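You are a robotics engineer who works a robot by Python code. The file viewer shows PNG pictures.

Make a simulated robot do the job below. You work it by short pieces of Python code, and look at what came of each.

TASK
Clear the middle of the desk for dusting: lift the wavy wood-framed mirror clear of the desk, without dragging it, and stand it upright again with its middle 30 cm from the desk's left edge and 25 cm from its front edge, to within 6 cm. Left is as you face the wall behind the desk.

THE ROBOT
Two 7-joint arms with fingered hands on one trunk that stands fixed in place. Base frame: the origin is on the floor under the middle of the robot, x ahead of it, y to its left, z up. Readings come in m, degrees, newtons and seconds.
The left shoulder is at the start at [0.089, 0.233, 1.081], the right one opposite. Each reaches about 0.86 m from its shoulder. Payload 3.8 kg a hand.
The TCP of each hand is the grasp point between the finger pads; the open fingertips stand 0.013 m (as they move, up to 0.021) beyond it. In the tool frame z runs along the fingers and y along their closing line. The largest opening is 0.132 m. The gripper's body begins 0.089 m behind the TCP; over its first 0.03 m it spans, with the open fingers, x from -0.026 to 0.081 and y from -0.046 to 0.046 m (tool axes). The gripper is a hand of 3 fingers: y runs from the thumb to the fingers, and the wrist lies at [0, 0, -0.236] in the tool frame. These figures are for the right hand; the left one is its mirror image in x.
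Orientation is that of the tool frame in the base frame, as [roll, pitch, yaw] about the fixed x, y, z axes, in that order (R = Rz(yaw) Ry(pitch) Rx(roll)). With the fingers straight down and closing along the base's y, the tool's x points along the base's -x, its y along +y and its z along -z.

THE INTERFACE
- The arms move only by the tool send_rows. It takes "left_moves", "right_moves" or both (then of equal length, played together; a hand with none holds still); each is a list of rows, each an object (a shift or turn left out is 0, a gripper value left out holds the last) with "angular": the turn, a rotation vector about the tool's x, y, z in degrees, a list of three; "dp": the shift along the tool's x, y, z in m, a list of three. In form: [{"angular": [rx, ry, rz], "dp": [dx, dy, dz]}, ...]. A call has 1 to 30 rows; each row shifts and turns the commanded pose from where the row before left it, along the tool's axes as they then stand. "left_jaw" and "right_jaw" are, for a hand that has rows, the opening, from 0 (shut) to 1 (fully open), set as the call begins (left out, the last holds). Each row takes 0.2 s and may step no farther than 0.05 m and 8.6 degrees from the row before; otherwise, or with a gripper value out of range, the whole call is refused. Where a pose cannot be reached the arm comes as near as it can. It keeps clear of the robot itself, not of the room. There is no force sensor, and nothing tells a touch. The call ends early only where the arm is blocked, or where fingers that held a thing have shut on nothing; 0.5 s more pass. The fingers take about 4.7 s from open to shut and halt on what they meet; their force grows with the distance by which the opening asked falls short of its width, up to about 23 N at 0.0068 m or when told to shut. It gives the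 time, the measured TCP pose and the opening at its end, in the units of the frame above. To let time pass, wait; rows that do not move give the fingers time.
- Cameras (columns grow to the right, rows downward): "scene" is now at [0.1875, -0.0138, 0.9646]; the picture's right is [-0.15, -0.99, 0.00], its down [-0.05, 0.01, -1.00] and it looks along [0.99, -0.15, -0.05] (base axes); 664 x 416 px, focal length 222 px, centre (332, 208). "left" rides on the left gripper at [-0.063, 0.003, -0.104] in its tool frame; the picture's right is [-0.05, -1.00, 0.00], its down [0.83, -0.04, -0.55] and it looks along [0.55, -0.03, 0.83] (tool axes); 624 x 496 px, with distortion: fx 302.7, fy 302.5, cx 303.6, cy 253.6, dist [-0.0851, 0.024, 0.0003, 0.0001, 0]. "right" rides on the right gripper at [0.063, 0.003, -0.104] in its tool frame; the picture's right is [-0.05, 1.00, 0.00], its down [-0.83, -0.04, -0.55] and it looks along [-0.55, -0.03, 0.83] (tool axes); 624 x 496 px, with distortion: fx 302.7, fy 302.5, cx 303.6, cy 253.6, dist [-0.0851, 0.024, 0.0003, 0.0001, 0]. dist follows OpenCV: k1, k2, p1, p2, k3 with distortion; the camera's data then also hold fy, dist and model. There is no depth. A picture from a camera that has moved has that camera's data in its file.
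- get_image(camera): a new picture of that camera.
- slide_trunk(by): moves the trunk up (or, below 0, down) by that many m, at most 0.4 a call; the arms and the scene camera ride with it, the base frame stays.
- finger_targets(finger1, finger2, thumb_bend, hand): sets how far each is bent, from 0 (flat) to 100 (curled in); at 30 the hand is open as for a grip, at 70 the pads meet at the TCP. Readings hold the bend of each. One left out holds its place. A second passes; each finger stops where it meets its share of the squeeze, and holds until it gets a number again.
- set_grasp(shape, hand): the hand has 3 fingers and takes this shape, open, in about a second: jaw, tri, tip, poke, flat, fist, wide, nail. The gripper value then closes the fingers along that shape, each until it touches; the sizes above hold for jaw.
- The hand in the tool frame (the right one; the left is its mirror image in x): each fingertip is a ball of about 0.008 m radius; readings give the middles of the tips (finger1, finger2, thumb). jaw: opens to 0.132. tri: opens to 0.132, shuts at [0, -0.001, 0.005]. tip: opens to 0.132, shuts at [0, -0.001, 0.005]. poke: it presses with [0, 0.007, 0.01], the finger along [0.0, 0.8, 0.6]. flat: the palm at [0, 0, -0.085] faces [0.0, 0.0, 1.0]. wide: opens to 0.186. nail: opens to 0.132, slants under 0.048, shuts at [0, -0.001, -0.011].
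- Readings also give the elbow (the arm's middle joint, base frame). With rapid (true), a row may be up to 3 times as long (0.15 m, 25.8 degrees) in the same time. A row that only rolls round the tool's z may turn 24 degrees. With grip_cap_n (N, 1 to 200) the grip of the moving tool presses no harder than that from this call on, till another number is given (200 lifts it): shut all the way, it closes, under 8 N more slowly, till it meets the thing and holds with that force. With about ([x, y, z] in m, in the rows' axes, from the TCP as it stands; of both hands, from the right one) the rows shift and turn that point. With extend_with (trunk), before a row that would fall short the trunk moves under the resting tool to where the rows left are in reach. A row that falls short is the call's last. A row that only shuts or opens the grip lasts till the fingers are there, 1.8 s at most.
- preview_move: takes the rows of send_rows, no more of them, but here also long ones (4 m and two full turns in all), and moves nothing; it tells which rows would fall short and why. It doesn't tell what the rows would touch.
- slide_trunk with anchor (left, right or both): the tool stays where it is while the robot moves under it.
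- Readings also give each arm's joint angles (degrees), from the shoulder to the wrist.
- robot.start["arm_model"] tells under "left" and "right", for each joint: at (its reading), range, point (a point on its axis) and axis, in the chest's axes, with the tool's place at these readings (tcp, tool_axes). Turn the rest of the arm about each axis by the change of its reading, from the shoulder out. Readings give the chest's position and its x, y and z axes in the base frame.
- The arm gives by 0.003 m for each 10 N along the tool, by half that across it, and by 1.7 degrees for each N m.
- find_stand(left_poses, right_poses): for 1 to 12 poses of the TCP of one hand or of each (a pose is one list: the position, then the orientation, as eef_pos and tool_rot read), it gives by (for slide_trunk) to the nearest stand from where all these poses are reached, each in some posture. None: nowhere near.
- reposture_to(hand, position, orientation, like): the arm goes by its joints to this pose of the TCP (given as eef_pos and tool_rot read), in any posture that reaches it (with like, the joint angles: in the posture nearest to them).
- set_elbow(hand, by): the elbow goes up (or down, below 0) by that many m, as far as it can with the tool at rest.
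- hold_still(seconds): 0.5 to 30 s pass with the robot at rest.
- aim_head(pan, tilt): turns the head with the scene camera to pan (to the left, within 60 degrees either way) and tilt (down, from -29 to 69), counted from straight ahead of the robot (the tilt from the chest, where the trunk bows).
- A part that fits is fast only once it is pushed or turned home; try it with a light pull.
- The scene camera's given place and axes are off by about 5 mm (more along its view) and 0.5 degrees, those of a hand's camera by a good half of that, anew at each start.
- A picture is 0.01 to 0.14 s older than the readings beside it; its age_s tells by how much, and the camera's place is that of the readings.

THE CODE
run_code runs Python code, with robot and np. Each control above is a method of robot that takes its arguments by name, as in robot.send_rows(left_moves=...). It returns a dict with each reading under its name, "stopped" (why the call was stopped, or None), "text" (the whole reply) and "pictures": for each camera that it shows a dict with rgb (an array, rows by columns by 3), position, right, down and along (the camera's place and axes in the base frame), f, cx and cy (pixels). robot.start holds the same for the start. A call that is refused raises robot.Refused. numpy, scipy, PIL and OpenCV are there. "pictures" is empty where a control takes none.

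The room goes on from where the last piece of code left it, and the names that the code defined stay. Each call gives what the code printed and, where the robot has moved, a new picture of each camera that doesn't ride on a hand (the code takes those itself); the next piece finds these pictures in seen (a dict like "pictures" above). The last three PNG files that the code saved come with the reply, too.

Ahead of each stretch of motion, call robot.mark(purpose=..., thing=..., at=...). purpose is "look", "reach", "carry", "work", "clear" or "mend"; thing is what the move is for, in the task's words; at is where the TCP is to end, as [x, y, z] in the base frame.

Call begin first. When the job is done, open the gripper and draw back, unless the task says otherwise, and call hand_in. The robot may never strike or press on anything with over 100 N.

Request:
begin()

```text
The code runs in /workdir/runs/start0.
clock: 0.0
left_eef_pos: [0.4326, 0.0757, 1.05]
left_tool_rot: [-179.9, 0.0, -179.9]
left_width: 0.1318
left_shape: jaw
left_bend: [30.0, 30.0, 30.0]
left_fingertips: [[-0.012, 0.0742, 0.0059], [0.0115, 0.0736, 0.0051], [-0.0004, -0.0755, 0.0034]]
left_joint angles: [134.1, 57.7, -68.6, 103.8, -63.8, 102.3, -9.5]
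left_elbow: [0.3558, 0.3541, 1.2091]
right_eef_pos: [0.3688, -0.2394, 1.1662]
right_tool_rot: [180.0, 0.1, 179.9]
right_width: 0.1319
right_shape: jaw
right_bend: [30.0, 30.0, 30.0]
right_fingertips: [[0.0119, 0.0744, 0.0047], [-0.0121, 0.0737, 0.0054], [0.0003, -0.0745, 0.005]]
right_joint angles: [20.8, 144.3, 39.8, 95.9, -34.0, 101.7, 131.6]
right_elbow: [0.1459, -0.4174, 1.3199]
trunk travel left (down, up): [-0.369, 0.113]
chest position: [0.0422, -0.0, 1.068]
chest axes: [[0.8878, -0.0002, -0.4602], [0.0002, 1.0, 0.0], [0.4602, -0.0001, 0.8878]]
head pan, tilt: [-8.4, 2.7]
at 0 s; pictures: scene
```

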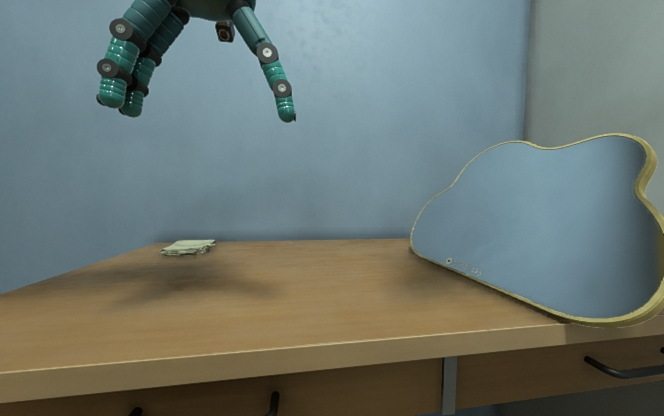

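```python
from PIL import Image
import json
print(robot.start.keys())
for k,v in robot.start.items():
    if k not in('pictures','text'): print(k,v)
def save(p,name,s=2):
    im=Image.fromarray(p['rgb']); im=im.resize((im.width*s,im.height*s),Image.LANCZOS); im.save(name)
P={}
for c in ['scene','left','right']:
    r=robot.get_image(camera=c)
    p=r['pictures'][c]; P[c+'0']=p
    print(c,{k:v for k,v in p.items() if k!='rgb'})
    save(p,c+'0.png')
```

```text
dict_keys(['stopped', 'text', 'clock', 'left_eef_pos', 'left_tool_rot', 'left_width', 'left_shape', 'left_bend', 'left_fingertips', 'left_joint angles', 'left_elbow', 'right_eef_pos', 'right_tool_rot', 'right_width', 'right_shape', 'right_bend', 'right_fingertips', 'right_joint angles', 'right_elbow', 'trunk travel left (down, up)', 'chest position', 'chest axes', 'head pan, tilt', 'pictures', 'arm_model'])
stopped None
clock 0.0
left_eef_pos [0.4326, 0.0757, 1.05]
left_tool_rot [-179.9, 0.0, -179.9]
left_width 0.1318
left_shape jaw
left_bend [30.0, 30.0, 30.0]
left_fingertips [[-0.012, 0.0742, 0.0059], [0.0115, 0.0736, 0.0051], [-0.0004, -0.0755, 0.0034]]
left_joint angles [134.1, 57.7, -68.6, 103.8, -63.8, 102.3, -9.5]
left_elbow [0.3558, 0.3541, 1.2091]
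right_eef_pos [0.3688, -0.2394, 1.1662]
right_tool_rot [180.0, 0.1, 179.9]
right_width 0.1319
right_shape jaw
right_bend [30.0, 30.0, 30.0]
right_fingertips [[0.0119, 0.0744, 0.0047], [-0.0121, 0.0737, 0.0054], [0.0003, -0.0745, 0.005]]
right_joint angles [20.8, 144.3, 39.8, 95.9, -34.0, 101.7, 131.6]
right_elbow [0.1459, -0.4174, 1.3199]
trunk travel left (down, up) [-0.369, 0.113]
chest position [0.0422, -0.0, 1.068]
chest axes [[0.8878, -0.0002, -0.4602], [0.0002, 1.0, 0.0], [0.4602, -0.0001, 0.8878]]
head pan, tilt [-8.4, 2.7]
arm_model {'left': {'at': [134.12, 57.72, -68.61, 103.81, -63.79, 102.3, -9.46], 'range': [[-66.0, 170.0], [-23.0, 147.0], [-147.0, 147.0], [2.0, 144.0], [-164.0, 164.0], [-115.0, 115.0], [-172.0, 172.0]], 'point': [[0.02, 0.1739, 0.0], [0.0346, 0.2327, 0.0331], [0.0874, 0.2776, 0.1005], [0.2159, 0.3565, 0.2711], [0.2371, 0.2719, 0.3194], [0.2462, 0.0769, 0.3729], [0.2716, 0.0769, 0.324]], 'axis': [[0.0, -0.9553, -0.2955], [-0.6962, -0.2122, 0.6858], [-0.5456, -0.4645, -0.6975], [0.8184, -0.1161, -0.5628], [-0.0451, 0.9634, -0.2642], [0.8754, 0.1655, 0.4542], [-0.4606, 0.0007, 0.8876]], 'slides': [False, False, False, False, False, False, False], 'tcp': [0.3551, 0.0767, 0.1631], 'tool_axes': [[-0.8876, -0.0012, -0.4606], [-0.0007, 1.0, -0.0012], [0.4606, -0.0007, -0.8876]]}, 'right': {'at': [20.76, 144.35, 39.83, 95.91, -33.99, 101.74, 131.62], 'range': [[-66.0, 170.0], [-23.0, 147.0], [-147.0, 147.0], [2.0, 144.0], [-164.0, 164.0], [-115.0, 115.0], [-172.0, 172.0]], 'point': [[0.02, -0.1739, 0.0], [0.0272, -0.2425, 0.0013], [0.0065, -0.3, 0.0762], [-0.0259, -0.4167, 0.269], [0.0224, -0.3706, 0.343], [0.135, -0.2392, 0.448], [0.1604, -0.2392, 0.3992]], 'axis': [[0.0, -0.9553, 0.2955], [-0.9351, -0.1047, -0.3386], [-0.2141, -0.5945, 0.7751], [-0.8158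, 0.5452, 0.1928], [0.5564, 0.6491, 0.5187], [-0.5884, 0.7486, -0.3057], [0.4612, 0.0002, -0.8873]], 'slides': [False, False, False, False, False, False, False], 'tcp': [0.244, -0.2392, 0.2383], 'tool_axes': [[-0.8873, 0.0015, -0.4612], [0.0012, 1.0, 0.0008], [0.4612, 0.0002, -0.8873]]}}
scene {'position': array([ 0.1875, -0.0138,  0.9646]), 'right': array([-0.1461, -0.9893,  0.    ]), 'down': array([-0.0474,  0.007 , -0.9989]), 'along': array([ 0.9881, -0.146 , -0.0479]), 'f': 222.5, 'cx': 332.0, 'cy': 208.0, 'age_s': 0.029}
left {'position': array([0.4959, 0.0797, 1.1547]), 'right': array([ 0.0522, -0.9986,  0.0012]), 'down': array([-0.8311, -0.0427,  0.5545]), 'along': array([-0.5537, -0.0299, -0.8322]), 'f': 302.7, 'cx': 303.6, 'cy': 253.6, 'fy': 302.5, 'dist': array([-0.0851,  0.024 ,  0.0003,  0.0001,  0.    ]), 'model': 'radial', 'age_s': 0.033}
right {'position': array([ 0.3058, -0.2364,  1.2706]), 'right': array([ 5.150e-02,  9.987e-01, -5.000e-04]), 'down': array([ 0.8302, -0.0426,  0.5559]), 'along': array([ 0.5552, -0.029 , -0.8313]), 'f': 302.7, 'cx': 303.6, 'cy': 253.6, 'fy': 302.5, 'dist': array([-0.0851,  0.024 ,  0.0003,  0.0001,  0.    ]), 'model': 'radial', 'age_s': 0.023}
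at 0 s; pictures: scene0.png, left0.png, right0.png
```

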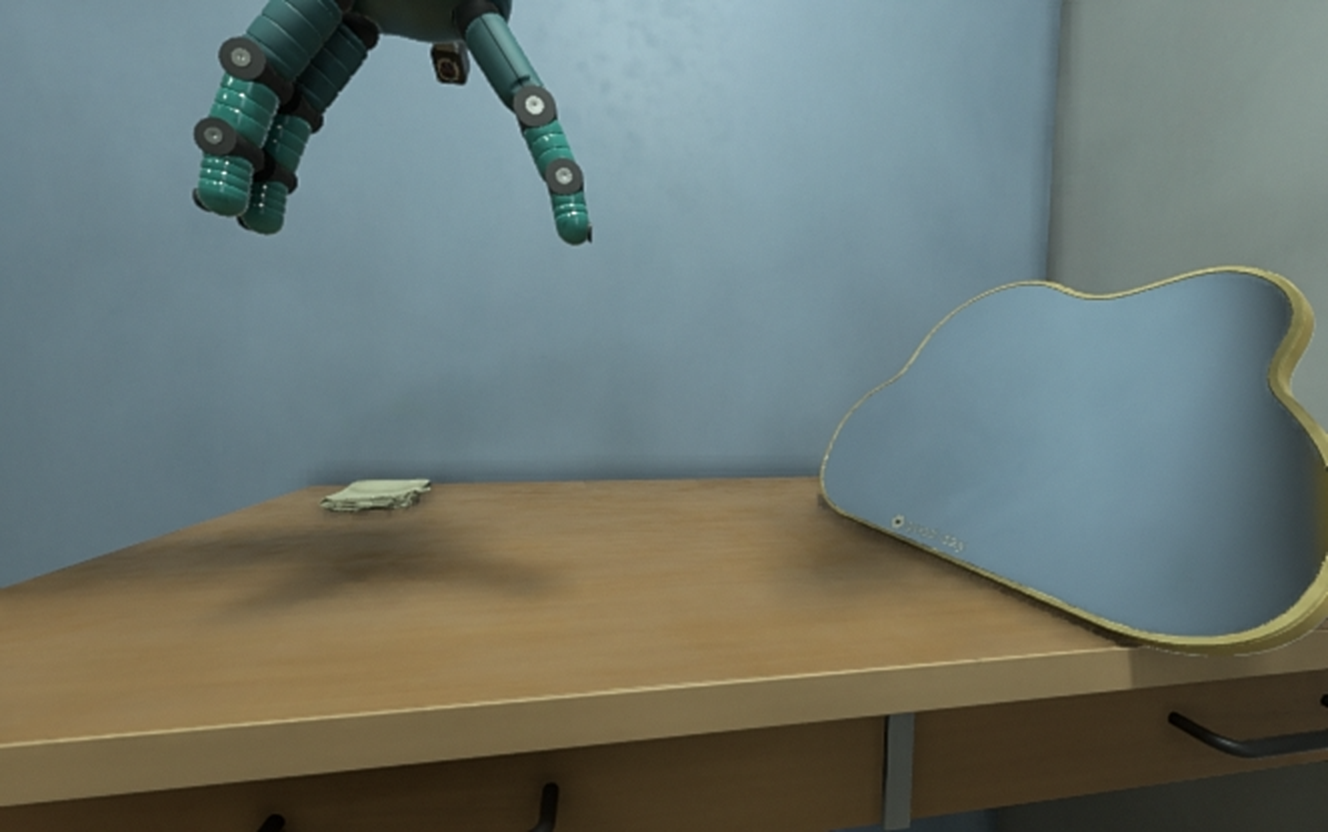

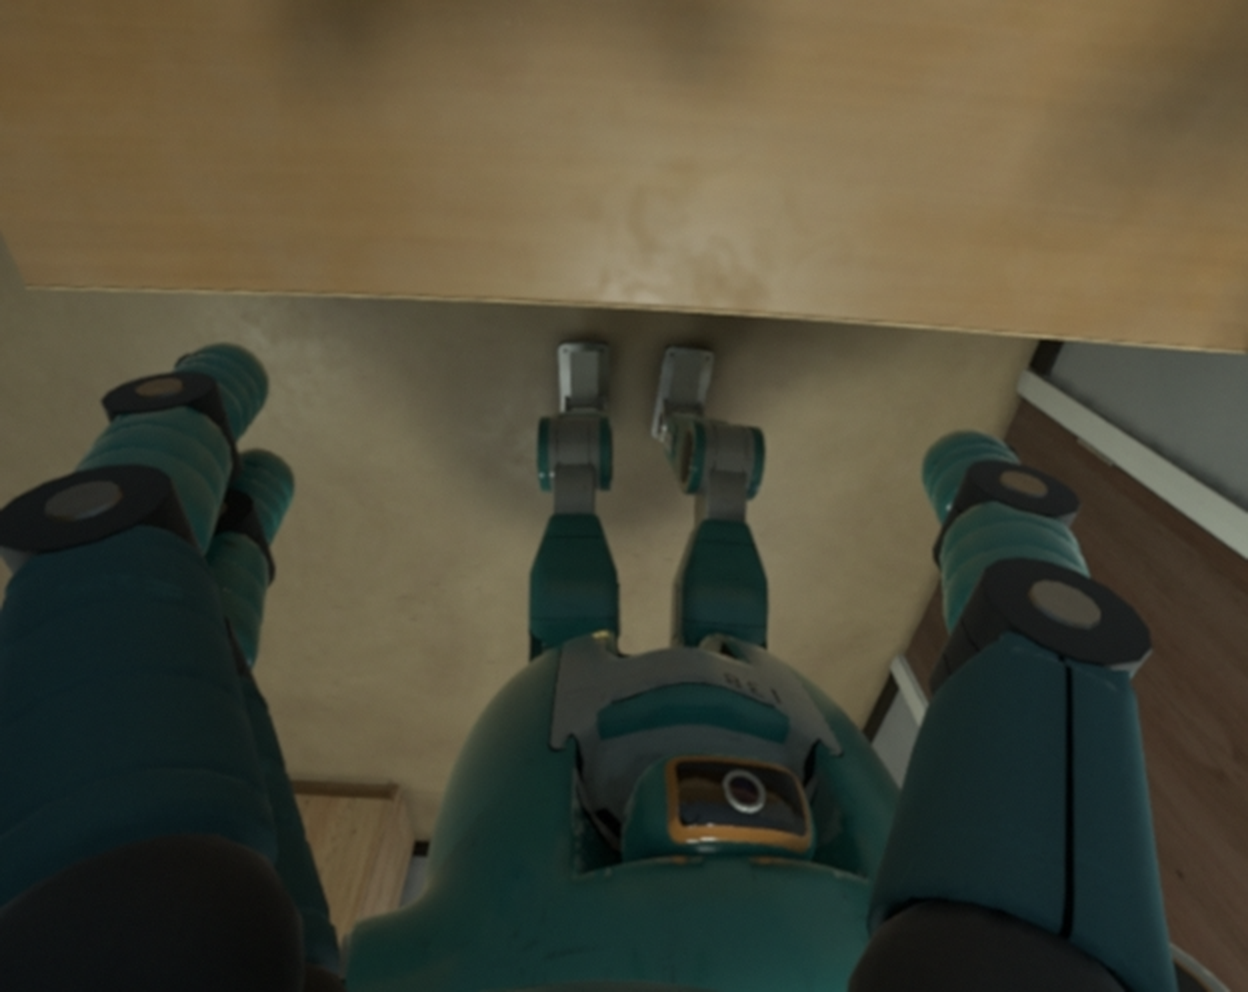

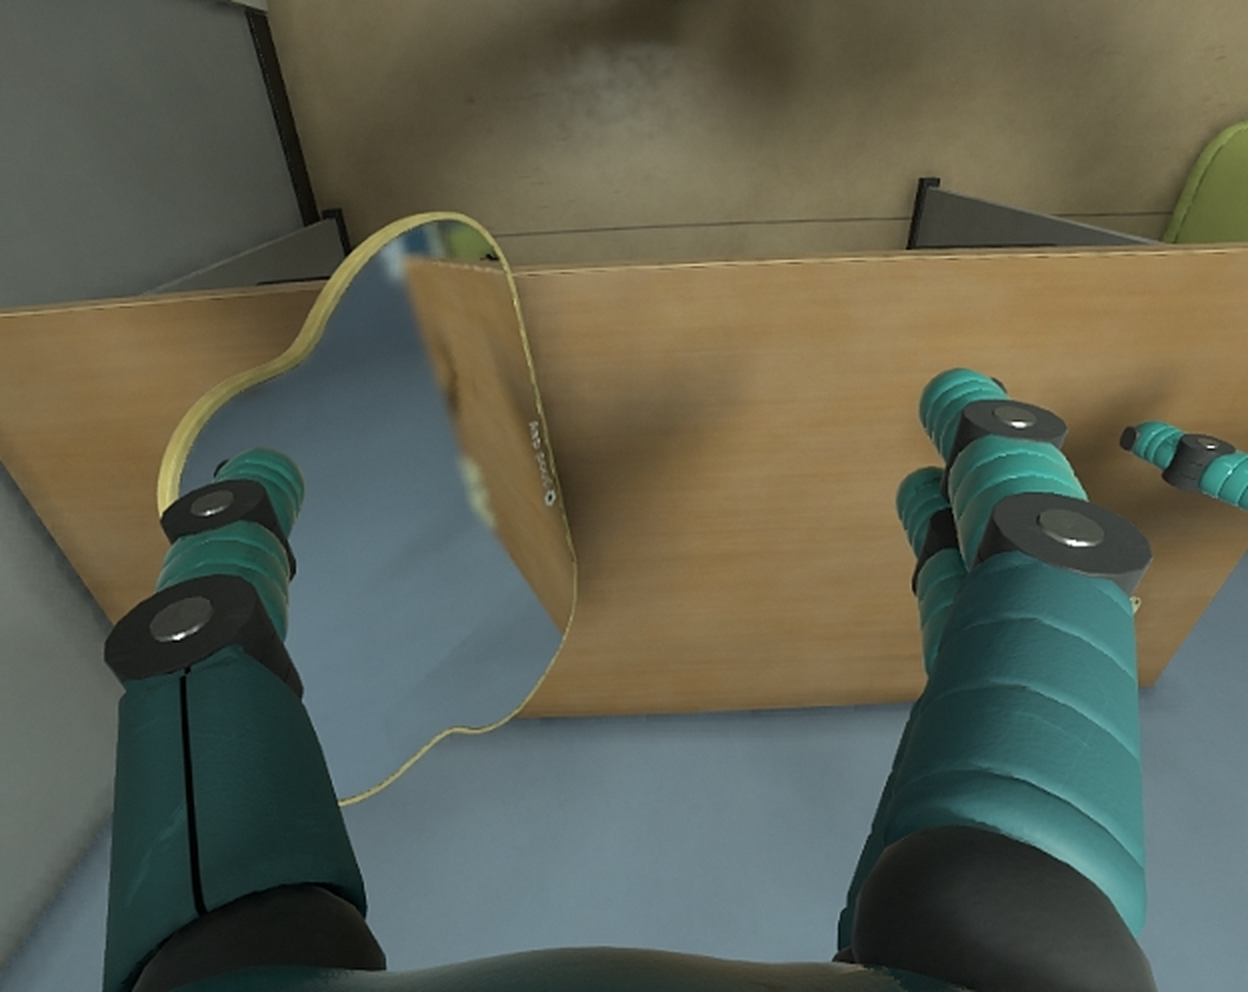

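```python
import cv2
from scipy.spatial.transform import Rotation as Rot
from scipy.optimize import least_squares
def ray(p,u,v):
    if 'dist' in p:
        K=np.array([[p['f'],0,p['cx']],[0,p['fy'],p['cy']],[0,0,1]])
        x,y=cv2.undistortPointsIter(np.array([[[u,v]]],float),K,np.array(p['dist']),None,None,(3,50,1e-9))[0,0]
    else:
        x=(u-p['cx'])/p['f'];y=(v-p['cy'])/p['f']
    d=np.array(p['along'])+x*np.array(p['right'])+y*np.array(p['down'])
    return np.array(p['position']),d/np.linalg.norm(d)
def proj(p,X):
    X=np.atleast_2d(X)-p['position']
    c=np.stack([X@p['right'],X@p['down'],X@p['along']],1)
    x=c[:,0]/c[:,2];y=c[:,1]/c[:,2]
    if 'dist' in p:
        k1,k2,p1,p2,k3=p['dist'];r2=x*x+y*y;s=1+k1*r2+k2*r2*r2+k3*r2**3
        x,y=x*s+2*p1*x*y+p2*(r2+2*x*x),y*s+p1*(r2+2*y*y)+2*p2*x*y
    return np.stack([p['f']*x+p['cx'],p.get('fy',p['f'])*y+p['cy']],1)
def onz(p,u,v,z):
    o,d=ray(p,u,v);return o+d*(z-o[2])/d[2]
def tri(*obs):
    A=np.zeros((3,3));b=np.zeros(3);R=[ray(*o) for o in obs]
    for o,d in R:
        M=np.eye(3)-np.outer(d,d);A+=M;b+=M@o
    X=np.linalg.solve(A,b)
    return X,[np.linalg.norm(np.cross(X-o,d)) for o,d in R]
def crop(p,box,name,s=4):
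    im=Image.fromarray(p['rgb']).crop(box); im=im.resize((im.width*s,im.height*s),Image.BICUBIC); im.save(name)
np.set_printoptions(precision=4,suppress=True)
S,L,R_=P['scene0'],P['left0'],P['right0']
for z in [0.78,0.8,0.82,0.84,0.86]:
    print(z)
    print(' S front',onz(S,0,372,z),onz(S,550,324,z),'left',onz(S,0,294,z),onz(S,153,243.5,z),'back',onz(S,400,238.5,z))
    print(' L front',onz(L,13,144,z),onz(L,300,154,z),onz(L,620,176,z),'left',onz(L,0,115,z))
    print(' R front',onz(R_,0,156,z),onz(R_,300,131,z),onz(R_,620,121,z),'back',onz(R_,577,343,z),onz(R_,270,358,z),'right',onz(R_,0,230,z),onz(R_,55,312,z))
print(tri((S,449,260.5),(R_,275,249)))
print(tri((S,153,243.5),(R_,577,343)))
crop(S,(400,120,664,340),'a.png',5)
crop(R_,(60,90,320,420),'b.png',4)
```

```text
0.78
 S front [0.4632 0.3005 0.78  ] [ 0.4538 -0.3747  0.78  ] left [0.6927 0.5531 0.78  ] [1.1654 0.566  0.78  ] back [ 1.1233 -0.4606  0.78  ]
 L front [0.3945 0.4425 0.78  ] [0.3934 0.0783 0.78  ] [ 0.395  -0.3549  0.78  ] left [0.4286 0.4422 0.78  ]
 R front [ 0.407  -0.7594  0.78  ] [ 0.4045 -0.2473  0.78  ] [0.4044 0.2644 0.78  ] back [0.9526 0.4498 0.78  ] [ 0.9517 -0.3564  0.78  ] right [ 0.5463 -0.8508  0.78  ] [ 0.7703 -0.8539  0.78  ]
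0.8
 S front [0.4333 0.2665 0.8   ] [ 0.4249 -0.3356  0.8   ] left [0.638  0.4917 0.8   ] [1.0595 0.5032 0.8   ] back [ 1.0219 -0.4122  0.8   ]
 L front [0.3999 0.4231 0.8   ] [0.3989 0.0784 0.8   ] [ 0.4003 -0.3317  0.8   ] left [0.4322 0.4228 0.8   ]
 R front [ 0.4029 -0.7381  0.8   ] [ 0.4005 -0.2469  0.8   ] [0.4004 0.244  0.8   ] back [0.9262 0.4218 0.8   ] [ 0.9254 -0.3515  0.8   ] right [ 0.5365 -0.8258  0.8   ] [ 0.7513 -0.8287  0.8   ]
0.82
 S front [0.4035 0.2324 0.82  ] [ 0.3961 -0.2965  0.82  ] left [0.5833 0.4303 0.82  ] [0.9535 0.4404 0.82  ] back [ 0.9205 -0.3638  0.82  ]
 L front [0.4053 0.4037 0.82  ] [0.4043 0.0785 0.82  ] [ 0.4057 -0.3085  0.82  ] left [0.4358 0.4035 0.82  ]
 R front [ 0.3988 -0.7168  0.82  ] [ 0.3965 -0.2464  0.82  ] [0.3963 0.2236 0.82  ] back [0.8998 0.3938 0.82  ] [ 0.899  -0.3467  0.82  ] right [ 0.5267 -0.8007  0.82  ] [ 0.7324 -0.8035  0.82  ]
0.84
 S front [0.3736 0.1984 0.84  ] [ 0.3672 -0.2574  0.84  ] left [0.5285 0.3689 0.84  ] [0.8476 0.3775 0.84  ] back [ 0.8191 -0.3154  0.84  ]
 L front [0.4107 0.3844 0.84  ] [0.4098 0.0786 0.84  ] [ 0.4111 -0.2853  0.84  ] left [0.4393 0.3841 0.84  ]
 R front [ 0.3946 -0.6955  0.84  ] [ 0.3925 -0.246   0.84  ] [0.3923 0.2031 0.84  ] back [0.8735 0.3659 0.84  ] [ 0.8727 -0.3418  0.84  ] right [ 0.5169 -0.7757  0.84  ] [ 0.7135 -0.7783  0.84  ]
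0.86
 S front [0.3437 0.1643 0.86  ] [ 0.3384 -0.2183  0.86  ] left [0.4738 0.3074 0.86  ] [0.7416 0.3147 0.86  ] back [ 0.7178 -0.267   0.86  ]
 L front [0.4162 0.365  0.86  ] [0.4153 0.0786 0.86  ] [ 0.4165 -0.2621  0.86  ] left [0.4429 0.3648 0.86  ]
 R front [ 0.3905 -0.6741  0.86  ] [ 0.3884 -0.2455  0.86  ] [0.3883 0.1827 0.86  ] back [0.8471 0.3379 0.86  ] [ 0.8464 -0.3369  0.86  ] right [ 0.5071 -0.7506  0.86  ] [ 0.6945 -0.7532  0.86  ]
(array([ 0.5785, -0.3003,  0.8423]), [np.float64(0.0018661409306739817), np.float64(0.0018661409306739408)])
(array([0.8953, 0.3981, 0.8264]), [np.float64(0.008413771448253103), np.float64(0.008413771448253267)])
at 0 s; pictures: a.png, b.png
```

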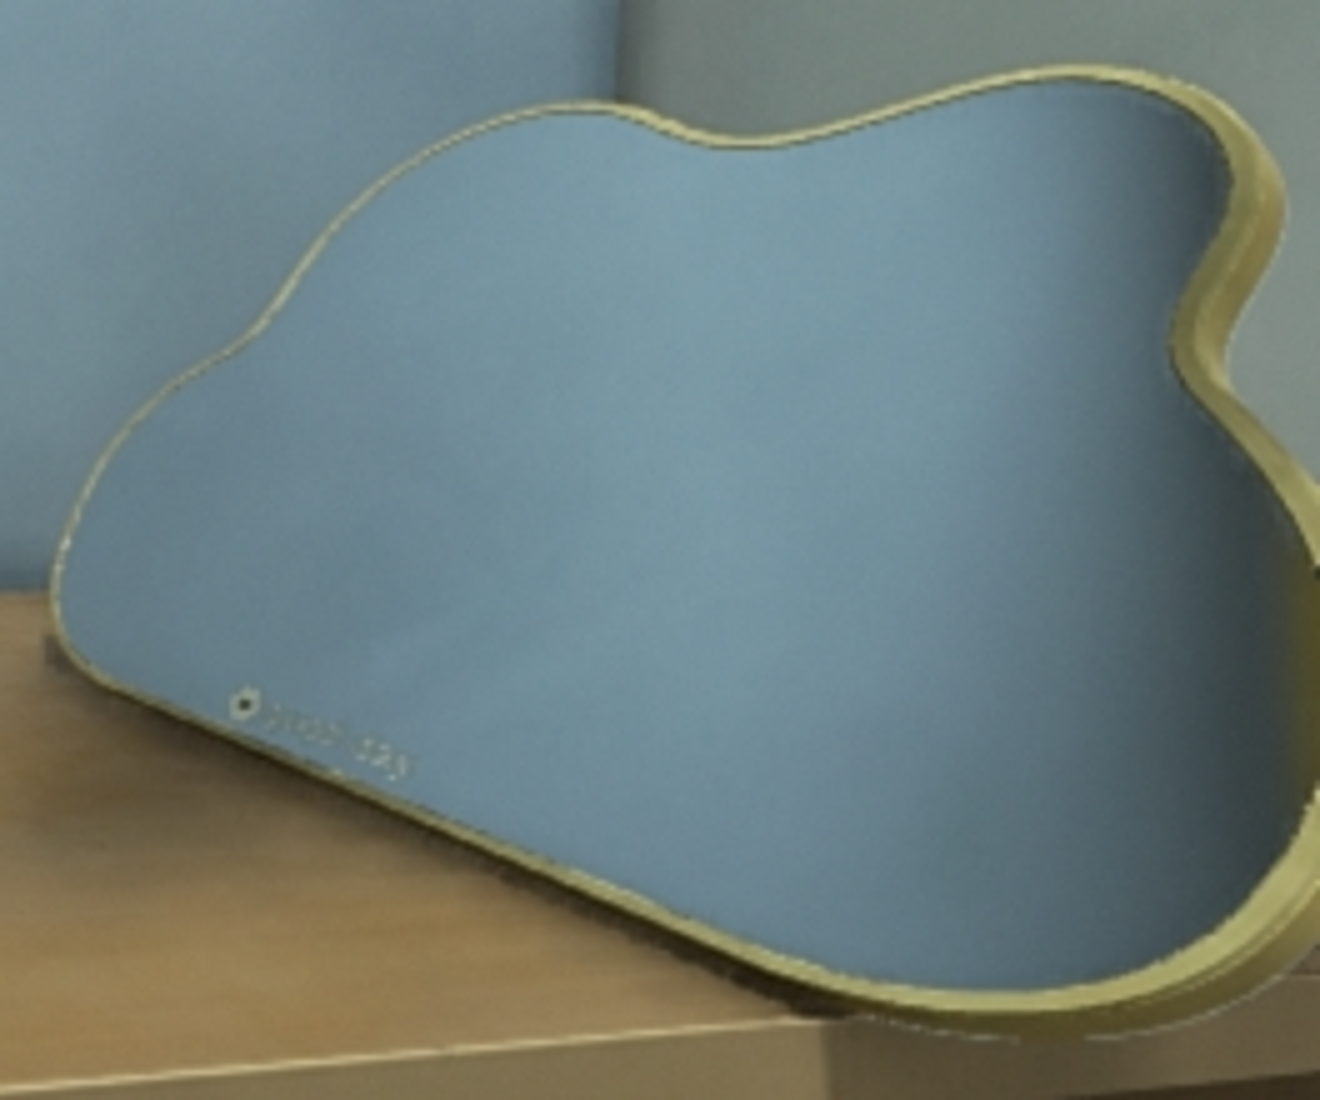

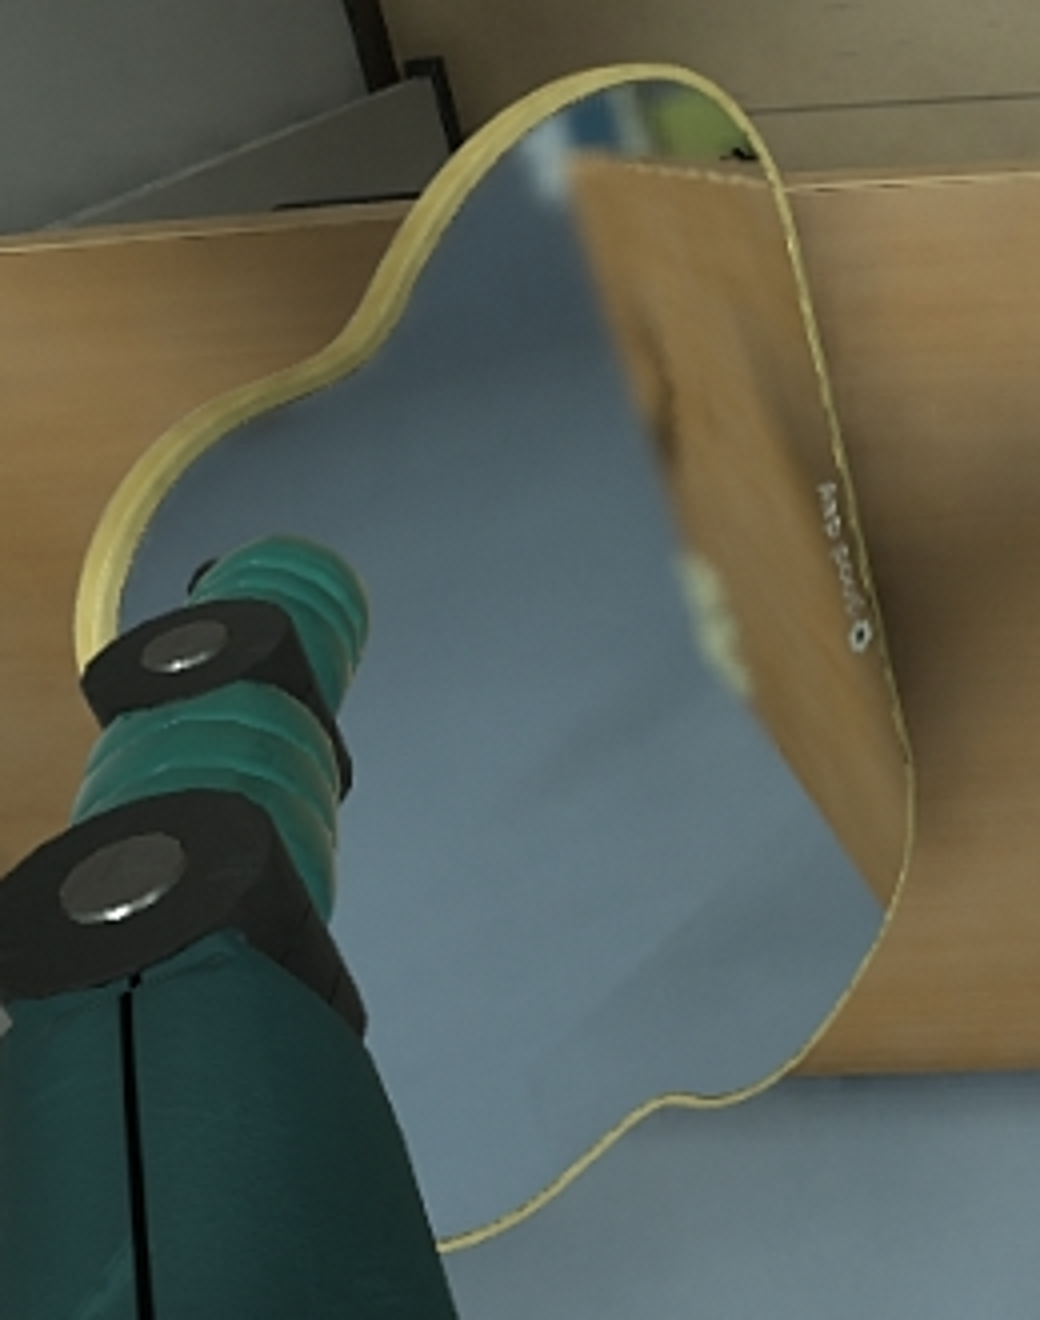

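```python
Sin=np.array([(62,600),(70,545),(100,480),(135,425),(180,385),(245,345),(275,310),(335,230),(400,172),(480,130),(570,110),(620,118),(690,146),(750,152),(830,138),(930,108),(1020,85),(1080,80),(1150,95),(1210,130),(1230,185),(1210,245),(1180,305),(1170,345),(1185,385),(1230,435),(1280,500),(1315,560),(1310,800),(1270,865),(1200,935),(1120,972),(1000,990),(900,985),(800,960),(700,920),(500,835),(300,755),(110,678),(72,645)])/5+np.array([400,120])-0.4
Rin=np.array([(118,630),(135,550),(175,480),(230,432),(300,398),(355,370),(395,325),(425,260),(470,190),(530,130),(590,95),(650,80),(700,88),(745,135),(775,195),(800,305),(840,470),(880,630),(903,750),(908,820),(893,900),(860,980),(800,1060),(750,1092),(710,1100),(670,1096),(640,1108),(580,1160),(510,1218),(445,1243)])/4+np.array([60,90])-0.375
from scipy.interpolate import splprep,splev
def dens(pts,n=1500,per=False):
    tck,u=splprep(pts.T,s=0,k=2);return np.array(splev(np.linspace(0,1,n),tck)).T
Sd=dens(np.vstack([Sin,Sin[:1]]))
def plane(q):
    y0,yaw,lean=q
    n=np.array([-np.sin(yaw)*np.cos(lean),np.cos(yaw)*np.cos(lean),np.sin(lean)])
    return np.array([0.55,y0,0.82]),n
def onplane(p,uv,pl):
    out=[]
    for u,v in uv:
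        o,d=ray(p,u,v);out.append(o+d*((pl[0]-o)@pl[1])/(d@pl[1]))
    return np.array(out)
def res(q):
    X=onplane(R_,Rin,plane(q));uv=proj(S,X)
    return np.min(np.linalg.norm(uv[:,None]-Sd[None],axis=2),1)
for q0 in [(-0.3,0.08,0.2),(-0.3,0.1,0.35),(-0.29,0.05,0.1)]:
    f=least_squares(res,q0,loss='soft_l1',diff_step=1e-3);print(f.x[0],np.degrees(f.x[1:]),f.cost,np.round(f.fun,1))
pl=plane(f.x)
XS=onplane(S,Sin,pl);XR=onplane(R_,Rin,pl)
print(XS);print(XR)
from PIL import ImageDraw
im=Image.new('RGB',(1200,700),'white');d=ImageDraw.Draw(im)
for X,c in((XS,'red'),(XR,'blue')):
    for x in X:
        u=(x[0]-0.3)*2000;v=(1.12-x[2])*2000;d.ellipse((u-3,v-3,u+3,v+3),fill=c)
for x in np.arange(0.3,0.91,0.05):d.line(((x-0.3)*2000,0,(x-0.3)*2000,700),fill='gray');d.text(((x-0.3)*2000,0),'%.2f'%x,fill='black')
for z in np.arange(0.82,1.12,0.05):d.line((0,(1.12-z)*2000,1200,(1.12-z)*2000),fill='gray');d.text((0,(1.12-z)*2000),'%.2f'%z,fill='black')
im.save('c.png')
```

```text
-0.2905350517604727 [ 5.9709 30.0772] 125.86036687687952 [ 1.   2.3  7.6 12.9 12.2 12.6 10.5  7.5 10.9 15.6 15.7 11.5  4.8  1.9
  0.8  0.8  1.8  1.   0.2  0.2  0.7  1.5  1.9  1.2  1.5  1.7  1.3  1.6
  2.3  2.3]
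-0.29046752395258285 [ 5.9777 30.125 ] 125.86550392340409 [ 0.9  2.4  7.7 12.9 12.1 12.6 10.6  7.6 10.9 15.6 15.7 11.5  4.8  2.
  0.8  0.8  1.8  1.   0.2  0.2  0.7  1.5  1.9  1.2  1.5  1.7  1.3  1.6
  2.3  2.3]
-0.29052104747939556 [ 5.9783 30.0802] 125.85960189200713 [ 1.   2.3  7.6 12.9 12.1 12.6 10.5  7.5 10.9 15.6 15.7 11.5  4.8  1.9
  0.8  0.8  1.8  1.   0.2  0.2  0.7  1.5  1.9  1.2  1.5  1.7  1.3  1.6
  2.3  2.3]
[[ 0.7105 -0.2957  0.8578]
 [ 0.7273 -0.3087  0.8831]
 [ 0.7322 -0.3276  0.9165]
 [ 0.7289 -0.3449  0.9455]
 [ 0.7119 -0.3589  0.9665]
 [ 0.6824 -0.3732  0.9858]
 [ 0.6755 -0.3836  1.0023]
 [ 0.6657 -0.4063  1.0396]
 [ 0.6461 -0.4222  1.0634]
 [ 0.6152 -0.4326  1.0757]
 [ 0.5779 -0.4362  1.0752]
 [ 0.5553 -0.4336  1.0666]
 [ 0.5241 -0.4268  1.0493]
 [ 0.5038 -0.4252  1.043 ]
 [ 0.483  -0.4274  1.0431]
 [ 0.4616 -0.4321  1.0472]
 [ 0.4439 -0.4352  1.0493]
 [ 0.432  -0.4354  1.0475]
 [ 0.4172 -0.4323  1.0396]
 [ 0.4037 -0.4267  1.0275]
 [ 0.3958 -0.4189  1.0126]
 [ 0.3941 -0.4106  0.9982]
 [ 0.3938 -0.4024  0.9841]
 [ 0.3922 -0.3971  0.9747]
 [ 0.3869 -0.3923  0.9654]
 [ 0.3771 -0.387   0.9545]
 [ 0.3664 -0.3805  0.9415]
 [ 0.3587 -0.3747  0.9302]
 [ 0.346  -0.351   0.8872]
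 [ 0.3467 -0.3438  0.8749]
 [ 0.3502 -0.3349  0.8603]
 [ 0.3567 -0.3283  0.8501]
 [ 0.3695 -0.3211  0.8401]
 [ 0.3827 -0.3164  0.8343]
 [ 0.3992 -0.3131  0.8316]
 [ 0.4193 -0.311   0.8316]
 [ 0.4709 -0.3062  0.8327]
 [ 0.5442 -0.2986  0.8329]
 [ 0.6514 -0.2878  0.8335]
 [ 0.6862 -0.2882  0.8406]]
[[ 0.4362 -0.4364  1.05  ]
 [ 0.4216 -0.4319  1.0397]
 [ 0.411  -0.4253  1.0265]
 [ 0.406  -0.4176  1.0122]
 [ 0.4049 -0.4079  0.9954]
 [ 0.4037 -0.3996  0.9811]
 [ 0.3969 -0.3925  0.9676]
 [ 0.3842 -0.386   0.9541]
 [ 0.371  -0.3768  0.9359]
 [ 0.3604 -0.3648  0.9134]
 [ 0.3553 -0.3525  0.8914]
 [ 0.3552 -0.3397  0.8694]
 [ 0.3609 -0.3286  0.8513]
 [ 0.3787 -0.3187  0.8376]
 [ 0.4006 -0.3124  0.8307]
 [ 0.4405 -0.3085  0.8311]
 [ 0.508  -0.3011  0.8307]
 [ 0.5847 -0.2925  0.8296]
 [ 0.6483 -0.2878  0.833 ]
 [ 0.6846 -0.2882  0.8402]
 [ 0.7161 -0.297   0.8609]
 [ 0.7367 -0.3125  0.8913]
 [ 0.7405 -0.3362  0.9327]
 [ 0.7277 -0.3525  0.9583]
 [ 0.7109 -0.3635  0.9742]
 [ 0.6907 -0.373   0.9869]
 [ 0.6824 -0.3803  0.998 ]
 [ 0.6775 -0.3953  1.0229]
 [ 0.6714 -0.4111  1.0488]
 [ 0.6569 -0.4228  1.0663]]
at 0 s; pictures: c.png
```

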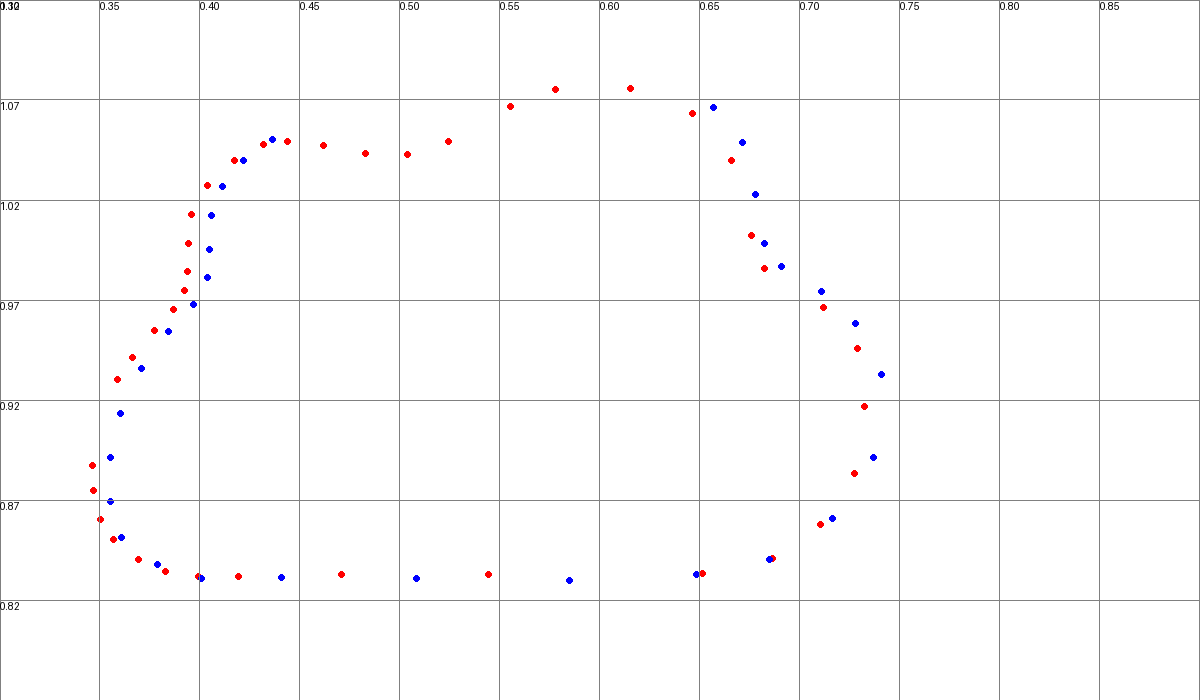

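```python
crop(S,(80,0,320,140),'a.png',6)
crop(S,(130,220,250,270),'b.png',10)
def adj(p,q):
    p=dict(p);Rm=Rot.from_rotvec(np.radians(q[3:6])).as_matrix()
    B=np.stack([p['right'],p['down'],p['along']],1)
    p['position']=p['position']+B@np.array(q[:3]);B2=B@Rm
    p['right'],p['down'],p['along']=B2.T
    return p
def pose(r,h): return np.array(r[h+'_eef_pos']),Rot.from_euler('xyz',r[h+'_tool_rot'],degrees=True)
pL,RL=pose(robot.start,'left');pR,RR=pose(robot.start,'right')
tipsL=pL+RL.apply([[-0.012,0.074,0.005],[0.012,0.074,0.005],[0,-0.075,0.004]])
print(tipsL,(proj(S,tipsL)-[80,0]+0.5)*6, proj(R_,tipsL[2])*2)
tipsR=pR+RR.apply([[0.012,0.074,0.005],[-0.012,0.074,0.005],[0,-0.075,0.004]])
print(proj(R_,tipsR)*2,proj(L,tipsL)*2)
```

```text
[[0.4445 0.1497 1.0449]
 [0.4205 0.1497 1.0449]
 [0.4327 0.0007 1.0461]] [[ 338.7003  712.6306]
 [ 224.3637  657.0937]
 [1231.5696  725.7731]] [[1161.2596  440.2731]]
[[975.0484 400.4347]
 [945.2922 500.72  ]
 [261.824  485.3465]] [[245.1011 402.0539]
 [274.1598 501.8613]
 [955.4476 487.3059]]
at 0 s; pictures: a.png, b.png
```

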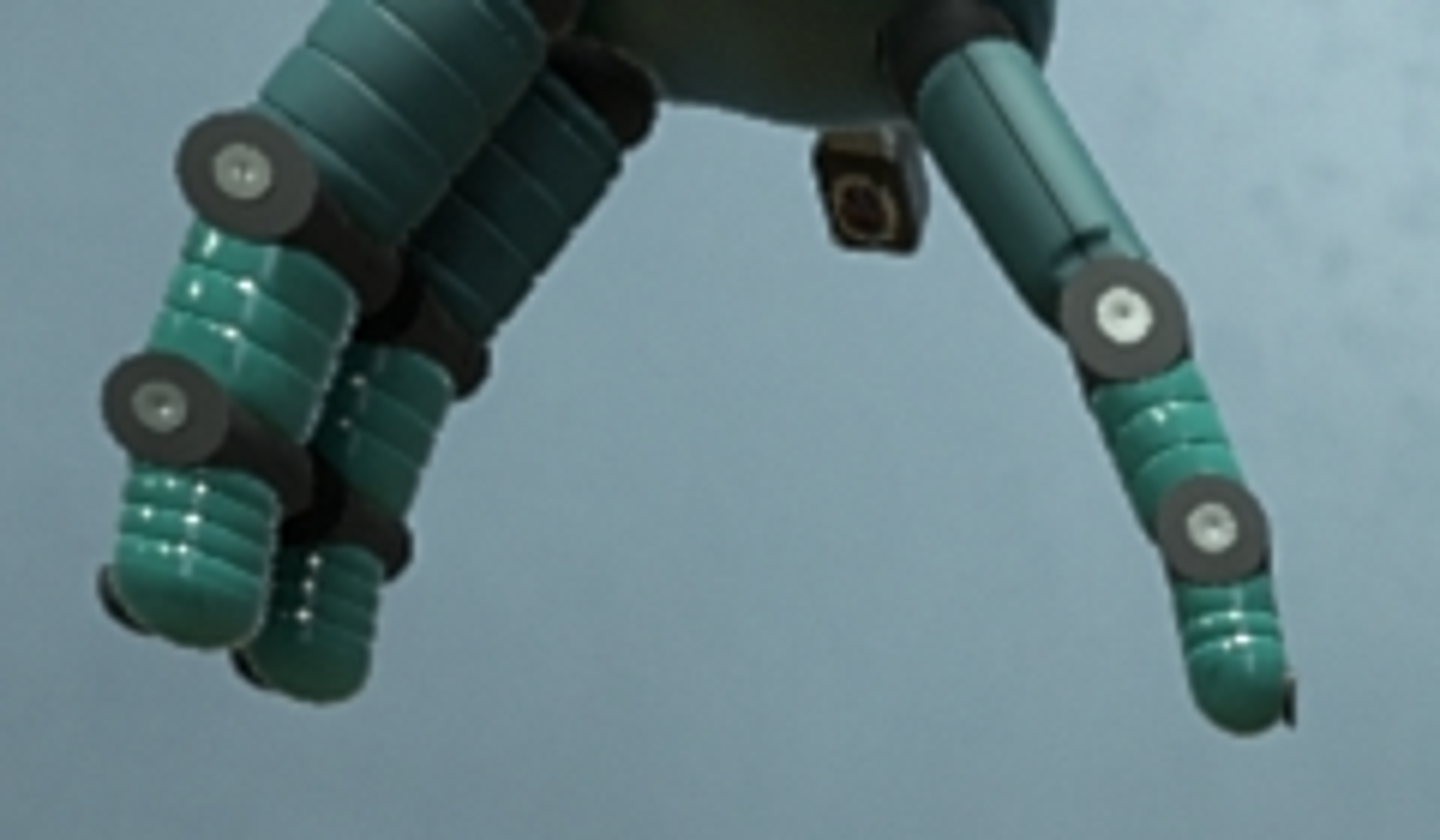

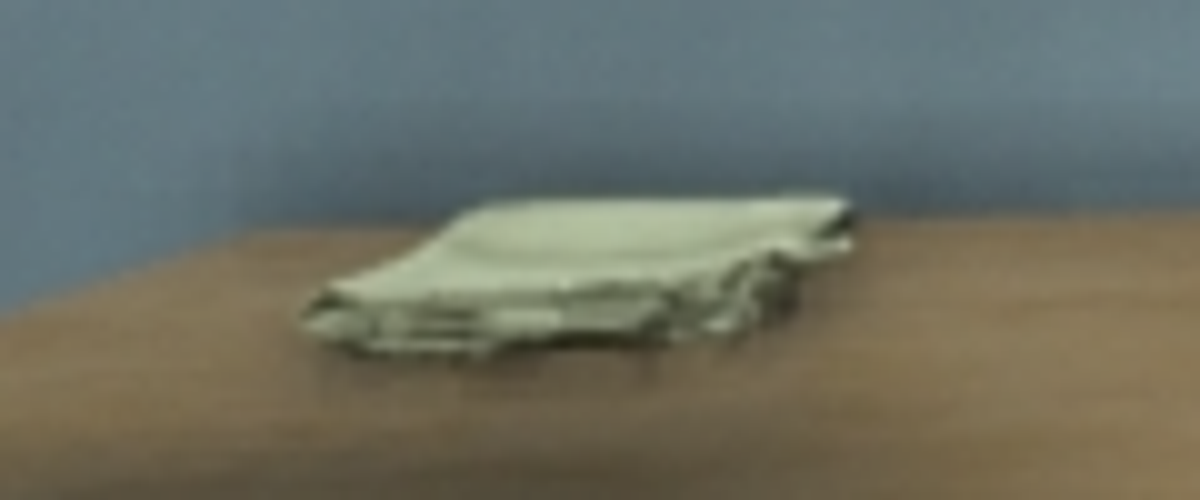

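```python
tipobs=np.array([(307,650),(190,590),(1237,688)])/6+[80,0]-0.5
def h2(*a): return np.array(a,float)/2-0.25
def full(v,ret=False):
    Sa=adj(S,v[0:6]);Ra=adj(R_,v[6:12]);La=adj(L,v[12:18]);q=v[18:21];z,xf,xb,yl,yr,yaw=v[21:27]
    r=[]
    r+=list(v[0:3]/[0.005,0.005,0.01])+list(v[3:6]/0.5)+list(v[6:9]/[0.003,0.003,0.005])+list(v[9:12]/0.3)+list(v[12:15]/[0.003,0.003,0.005])+list(v[15:18]/0.3)
    r+=list((proj(Sa,tipsL)-tipobs).ravel()/1.5)
    r+=list((proj(Ra,tipsL[2])-h2(1157,445)).ravel()/1.5)
    r+=list((proj(Ra,tipsR)-h2((960,408),(930,502),(262,488))).ravel()/3)
    r+=list((proj(La,tipsL)-h2((228,385),(260,483),(963,470))).ravel()/3)
    X=onplane(Ra,Rin,plane(q));uv=proj(Sa,X)
    D=uv[:,None]-Sd[None];i=np.argmin(np.linalg.norm(D,axis=2),1);i=np.clip(i,1,len(Sd)-2)
    t=Sd[i+1]-Sd[i-1];t/=np.linalg.norm(t,axis=1)[:,None];e=uv-Sd[i]
    r+=list((e[:,0]*t[:,1]-e[:,1]*t[:,0])/1.5)
    r+=list((proj(Sa,onplane(Ra,[(60+860/4-.4,90+636/4-.4)],plane(q)))-[400+245/5-.4,120+704/5-.4]).ravel()/0.7)
    Rz=Rot.from_euler('z',yaw)
    C=Rz.apply([[xf,yl,z],[xf,yr,z],[xb,yr,z],[xb,yl,z]])
    def line(p,uvs,a,b):
        for u in uvs:
            o,d=ray(p,*u);n=np.cross(C[a]-o,C[b]-o);n/=np.linalg.norm(n);r.append(d@n*p['f']/0.7)
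    line(Sa,h2((0,745),(1100,648),(550,697)),0,1);line(Sa,h2((0,588),(306,487)),0,3);line(Sa,h2((308,486),(800,477)),2,3)
    line(La,h2((26,289),(600,308),(1240,353)),0,1);line(La,h2((0,232),(26,288)),0,3)
    line(Ra,h2((0,313),(600,263),(1240,243)),0,1);line(Ra,h2((1154,686),(540,717)),2,3);line(Ra,h2((1154,686),(1247,555)),0,3);line(Ra,h2((0,460),(110,625)),1,2)
    return np.array(r)
v0=np.r_[np.zeros(18),-0.29,0.1,0.52,0.82,0.4,0.9,0.4,-0.8,0]
f=least_squares(full,v0,x_scale=np.r_[[.01]*3,[1]*3,[.01]*3,[1]*3,[.01]*3,[1]*3,[.01]*9],loss='soft_l1')
v=f.x;print(v[:6],v[6:12],v[12:18],v[18],np.degrees(v[19:21]),v[21:]);print(np.round(f.fun,1))
qS,qR,qL=v[:6],v[6:12],v[12:18]
Sa,Ra,La=adj(S,qS),adj(R_,qR),adj(L,qL);pl=plane(v[18:21]);ZD=v[21]
OUT=onplane(Sa,Sd[::10],pl)
n=pl[1];ex=np.array([np.cos(v[19]),np.sin(v[19]),0]);es=np.cross(ex,n);print(ex,es,n)
o2=np.stack([(OUT-pl[0])@ex,(OUT-pl[0])@es],1)
m=cv2.moments((o2*1000).astype(np.float32));c2=np.array([m['m10'],m['m01']])/m['m00']/1000
print('area',m['m00']/1e6,'centroid',c2,pl[0]+c2[0]*ex+c2[1]*es,o2.min(0),o2.max(0))
print(np.c_[o2,OUT][10:60:2])
print('cloth',[onz(Sa,130+a/10,220+b/10,ZD+h) for a,b,h in [(305,330,.003),(370,355,0),(730,335,0),(850,245,.008),(850,200,.018),(490,203,.018)]])
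def onx(p,u,v,x):
    o,d=ray(p,u,v);return o+d*(x-o[0])/d[0]
for nm,(a,b),x in [('f mid',(241,171),-0.023),('f dist',(158,405),-0.022),('t mid',(1124,314),-0.011),('t dist',(1212,527),-0.010),('t base',(945,50),0)]:
    print(nm,RL.inv().apply(onx(Sa,80+a/6-.5,b/6-.5,pL[0]+x)-pL))
```

```text
[-0.0013  0.0036  0.0082 -0.2937 -0.1336 -0.4823] [ 0.0016 -0.001  -0.0026 -0.2038 -0.0276  0.0765] [ 0.0008  0.0025  0.0042 -0.5508  0.036   0.0502] -0.29066211600165937 [ 5.1972 32.2698] [ 0.821   0.3977  0.9027  0.3999 -0.8029 -0.0004]
[-0.3  0.7  0.8 -0.6 -0.3 -1.   0.5 -0.3 -0.5 -0.7 -0.1  0.3  0.3  0.8
  0.8 -1.8  0.1  0.2  0.4  0.3 -0.3 -0.1 -0.1 -1.4 -1.  -1.4  0.2 -0.4
  0.5  0.2  0.1  0.2  0.  -0.7  0.   0.4  0.  -0.1  0.1  0.2  0.3  0.
 -0.  -0.2 -0.3  0.2 -0.2 -0.7 -0.6  0.2  0.8 -0.3 -0.2 -0.4  0.5  0.3
 -0.3 -0.4  0.2  0.7  0.7 -0.  -0.  -0.1 -0.4 -0.3 -0.1 -0.3  0.6  0.2
 -0.  -0.4 -0.  -0.  -0.7  0.1 -0.4 -0.4  0.1 -0.4 -0.  -0.  -0.4  1.1
  0.6 -0.   0.1  0.5  0.1 -0.7  0.9]
[0.9959 0.0906 0.    ] [ 0.0484 -0.5317  0.8455] [-0.0766  0.8421  0.5339]
area 0.09026166597936056 centroid [-0.0013  0.1379] [ 0.5554 -0.3641  0.9366] [-0.2006  0.0078] [0.1935 0.3049]
[[ 0.1791  0.1623  0.7362 -0.3608  0.9573]
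 [ 0.1597  0.1779  0.7177 -0.3708  0.9705]
 [ 0.1426  0.1931  0.7014 -0.3804  0.9833]
 [ 0.1365  0.2145  0.6963 -0.3923  1.0014]
 [ 0.1329  0.237   0.6938 -0.4046  1.0204]
 [ 0.1276  0.2581  0.6895 -0.4163  1.0382]
 [ 0.1181  0.2759  0.6809 -0.4267  1.0533]
 [ 0.1047  0.2896  0.6683 -0.4352  1.0649]
 [ 0.0882  0.2988  0.6523 -0.4415  1.0726]
 [ 0.0696  0.3038  0.634  -0.4459  1.0769]
 [ 0.0497  0.3049  0.6142 -0.4483  1.0778]
 [ 0.0279  0.2992  0.5923 -0.4472  1.073 ]
 [ 0.0057  0.2874  0.5696 -0.443   1.063 ]
 [-0.015   0.2732  0.5483 -0.4373  1.051 ]
 [-0.0329  0.2648  0.53   -0.4344  1.0439]
 [-0.0478  0.2617  0.515  -0.4342  1.0413]
 [-0.0602  0.2624  0.5028 -0.4356  1.0419]
 [-0.0711  0.2644  0.492  -0.4377  1.0436]
 [-0.081   0.267   0.4822 -0.44    1.0458]
 [-0.0906  0.2693  0.4728 -0.442   1.0477]
 [-0.0999  0.2707  0.4636 -0.4436  1.0489]
 [-0.1095  0.2703  0.454  -0.4443  1.0485]
 [-0.1194  0.2669  0.444  -0.4434  1.0457]
 [-0.1296  0.2601  0.4335 -0.4407  1.0399]
 [-0.1395  0.2511  0.4232 -0.4368  1.0323]]
cloth [array([0.7641, 0.3098, 0.824 ]), array([0.7507, 0.2887, 0.821 ]), array([0.7604, 0.2154, 0.821 ]), array([0.8231, 0.2104, 0.829 ]), array([0.8343, 0.2141, 0.839 ]), array([0.8397, 0.3067, 0.839 ])]
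f mid [ 0.0229  0.0573 -0.0474]
f dist [ 0.0219  0.0694 -0.0158]
t mid [ 0.0111 -0.0584 -0.047 ]
t dist [ 0.0101 -0.0718 -0.0156]
t base [ 0.0001 -0.0292 -0.0922]
at 0 s; pictures: none, as the robot has not moved
```

```python
from scipy.spatial.transform import Slerp
from matplotlib.path import Path as MPath
```

```text
Traceback (most recent call last):
  File "code6", line 3, in <module>
    from matplotlib.path import Path as MPath
ModuleNotFoundError: No module named 'matplotlib'
at 0 s; pictures: none, as the robot has not moved
```

```python
from scipy.spatial.transform import Slerp
O=pl[0].copy()
def M(u,s,k): return O+u*ex+s*es+k*n
def graspR(pitch,skew):
    a=np.radians(pitch);b=np.radians(skew)
    zi=np.sin(a)*ex-np.cos(a)*es
    z=np.cos(b)*zi+np.sin(b)*n; y=np.cos(b)*n-np.sin(b)*zi
    return Rot.from_matrix(np.stack([np.cross(y,z),y,z],1))
def rows(p0,R0,poses):
    out=[]
    for p,Rr in poses:
        out.append({'dp':[float(x) for x in R0.inv().apply(p-p0)],'angular':[float(x) for x in (R0.inv()*Rr).as_rotvec(degrees=True)]});p0,R0=p,Rr
    return out
def ease(N):
    t=np.arange(1,N+1)/N;return 0.75*(3*t**2-2*t**3)+0.25*t
def bez(ctrl,t):
    c=[np.array(x,float) for x in ctrl]
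    while len(c)>1:c=[(1-t)*a+t*b for a,b in zip(c,c[1:])]
    return c[0]
def path(ctrl,R0,R1,N):
    sl=Slerp([0,1],Rot.concatenate([R0,R1]));return [(bez(ctrl,t),sl(min(t,1))) for t in ease(N)]
cont=(o2*1000).astype(np.float32)
def dmirror(X):
    d=X-O;u,s,k=d@ex,d@es,d@n
    di=max(0,-cv2.pointPolygonTest(cont,(u*1000,s*1000),True)/1000-0.004)
    return np.hypot(di,max(0,abs(k+0.006)-0.006))
def handpts(w):
    y=w/2+0.008;pts=[]
    for x,sg in((0.012,1),(-0.012,1),(0,-1)):
        ch=np.array([[x,sg*y,0.008],[x,sg*(0.038+0.02*w/0.132),-0.043],[x,sg*0.026,-0.094]])
        for t in np.linspace(0,1,5):pts+=[(ch[0]*(1-t)+ch[1]*t,0.009),(ch[1]*(1-t)+ch[2]*t,0.01)]
    for x in(-0.028,0,0.028):
        for yy in(-0.03,0,0.015,0.03):pts.append((np.array([x,yy,-0.085]),0))
    for yy in(-0.02,0,0.02):pts.append((np.array([0.081,yy,-0.089]),0))
    return pts
def clear(p,Rr,w): return min(dmirror(p+Rr.apply(q))-r for q,r in handpts(w))
Rg=graspR(12,10);pg=M(0,0.212,-0.006);ppre=pg-0.115*Rg.apply([0,0,1])
eul=lambda Rr:[float(x) for x in Rr.as_euler('xyz',degrees=True)]
print(pg,ppre,eul(Rg))
Rz=Rot.from_euler('z',-7,degrees=True);mid=np.array([0.553,-0.372,0.94]);goal=np.array([0.648,0.098,0.94])
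pp=goal+Rz.apply(pg-mid);Rp=Rz*Rg;up=np.array([0,0,0.06]);print(pp)
pa=path([pR,[0.42,-0.36,1.20],ppre-0.06*Rg.apply([0,0,1]),ppre],RR,Rg,14)
print([round(clear(p,r,0.132),3) for p,r in pa])
rr=rows(pR,RR,pa+[(pg,Rg),(pg+up,Rg),(pp+up,Rp),(pp,Rp),(pp-0.12*Rp.apply([0,0,1]),Rp)])
print(robot.preview_move(right_moves=rr)['text'])
pl_=path([pL,[0.36,0.35,1.08]],RL,RL,14)
print(robot.preview_move(left_moves=rows(pL,RL,pl_),right_moves=rows(pR,RR,pa))['text'])
print(robot.find_stand(right_poses=[list(map(float,p))+eul(r) for p,r in[(ppre,Rg),(pg,Rg),(pg+up,Rg),(pp+up,Rp),(pp,Rp)]])['text'])
```

```text
[ 0.5607 -0.4084  0.9961] [ 0.5442 -0.4863  1.0791] [137.15598250201546, 10.12511622717302, 178.72269733656938]
[0.6512 0.0609 0.9961]
[np.float64(0.167), np.float64(0.153), np.float64(0.135), np.float64(0.112), np.float64(0.089), np.float64(0.073), np.float64(0.07), np.float64(0.076), np.float64(0.086), np.float64(0.083), np.float64(0.07), np.float64(0.062), np.float64(0.057), np.float64(0.055)]
right hand would fall short: row 10, 11, 12, 13, 14, 17, 18, 19 (row 10: joint 6 at its end (1 is at the shoulder); short by 0.01 m and 2.0 degrees; another posture of the arm reaches the last pose; with extend_with the robot looks for a place from which the rows are in reach)
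right fingertips at the last pose, as now bent (base frame): [[0.612, 0.042, 1.127], [0.636, 0.039, 1.131], [0.626, -0.071, 1.03]]
right hand would fall short: row 10, 11 (row 10: joint 6 at its end (1 is at the shoulder); short by 0.01 m and 2.0 degrees; another posture of the arm reaches the last pose; with extend_with the robot looks for a place from which the rows are in reach)
left fingertips at the last pose, as now bent (base frame): [[0.373, 0.425, 1.075], [0.349, 0.425, 1.075], [0.361, 0.276, 1.076]]
right fingertips at the last pose, as now bent (base frame): [[0.525, -0.428, 1.124], [0.549, -0.429, 1.128], [0.553, -0.539, 1.027]]
by: None
at 0 s; pictures: scene
```

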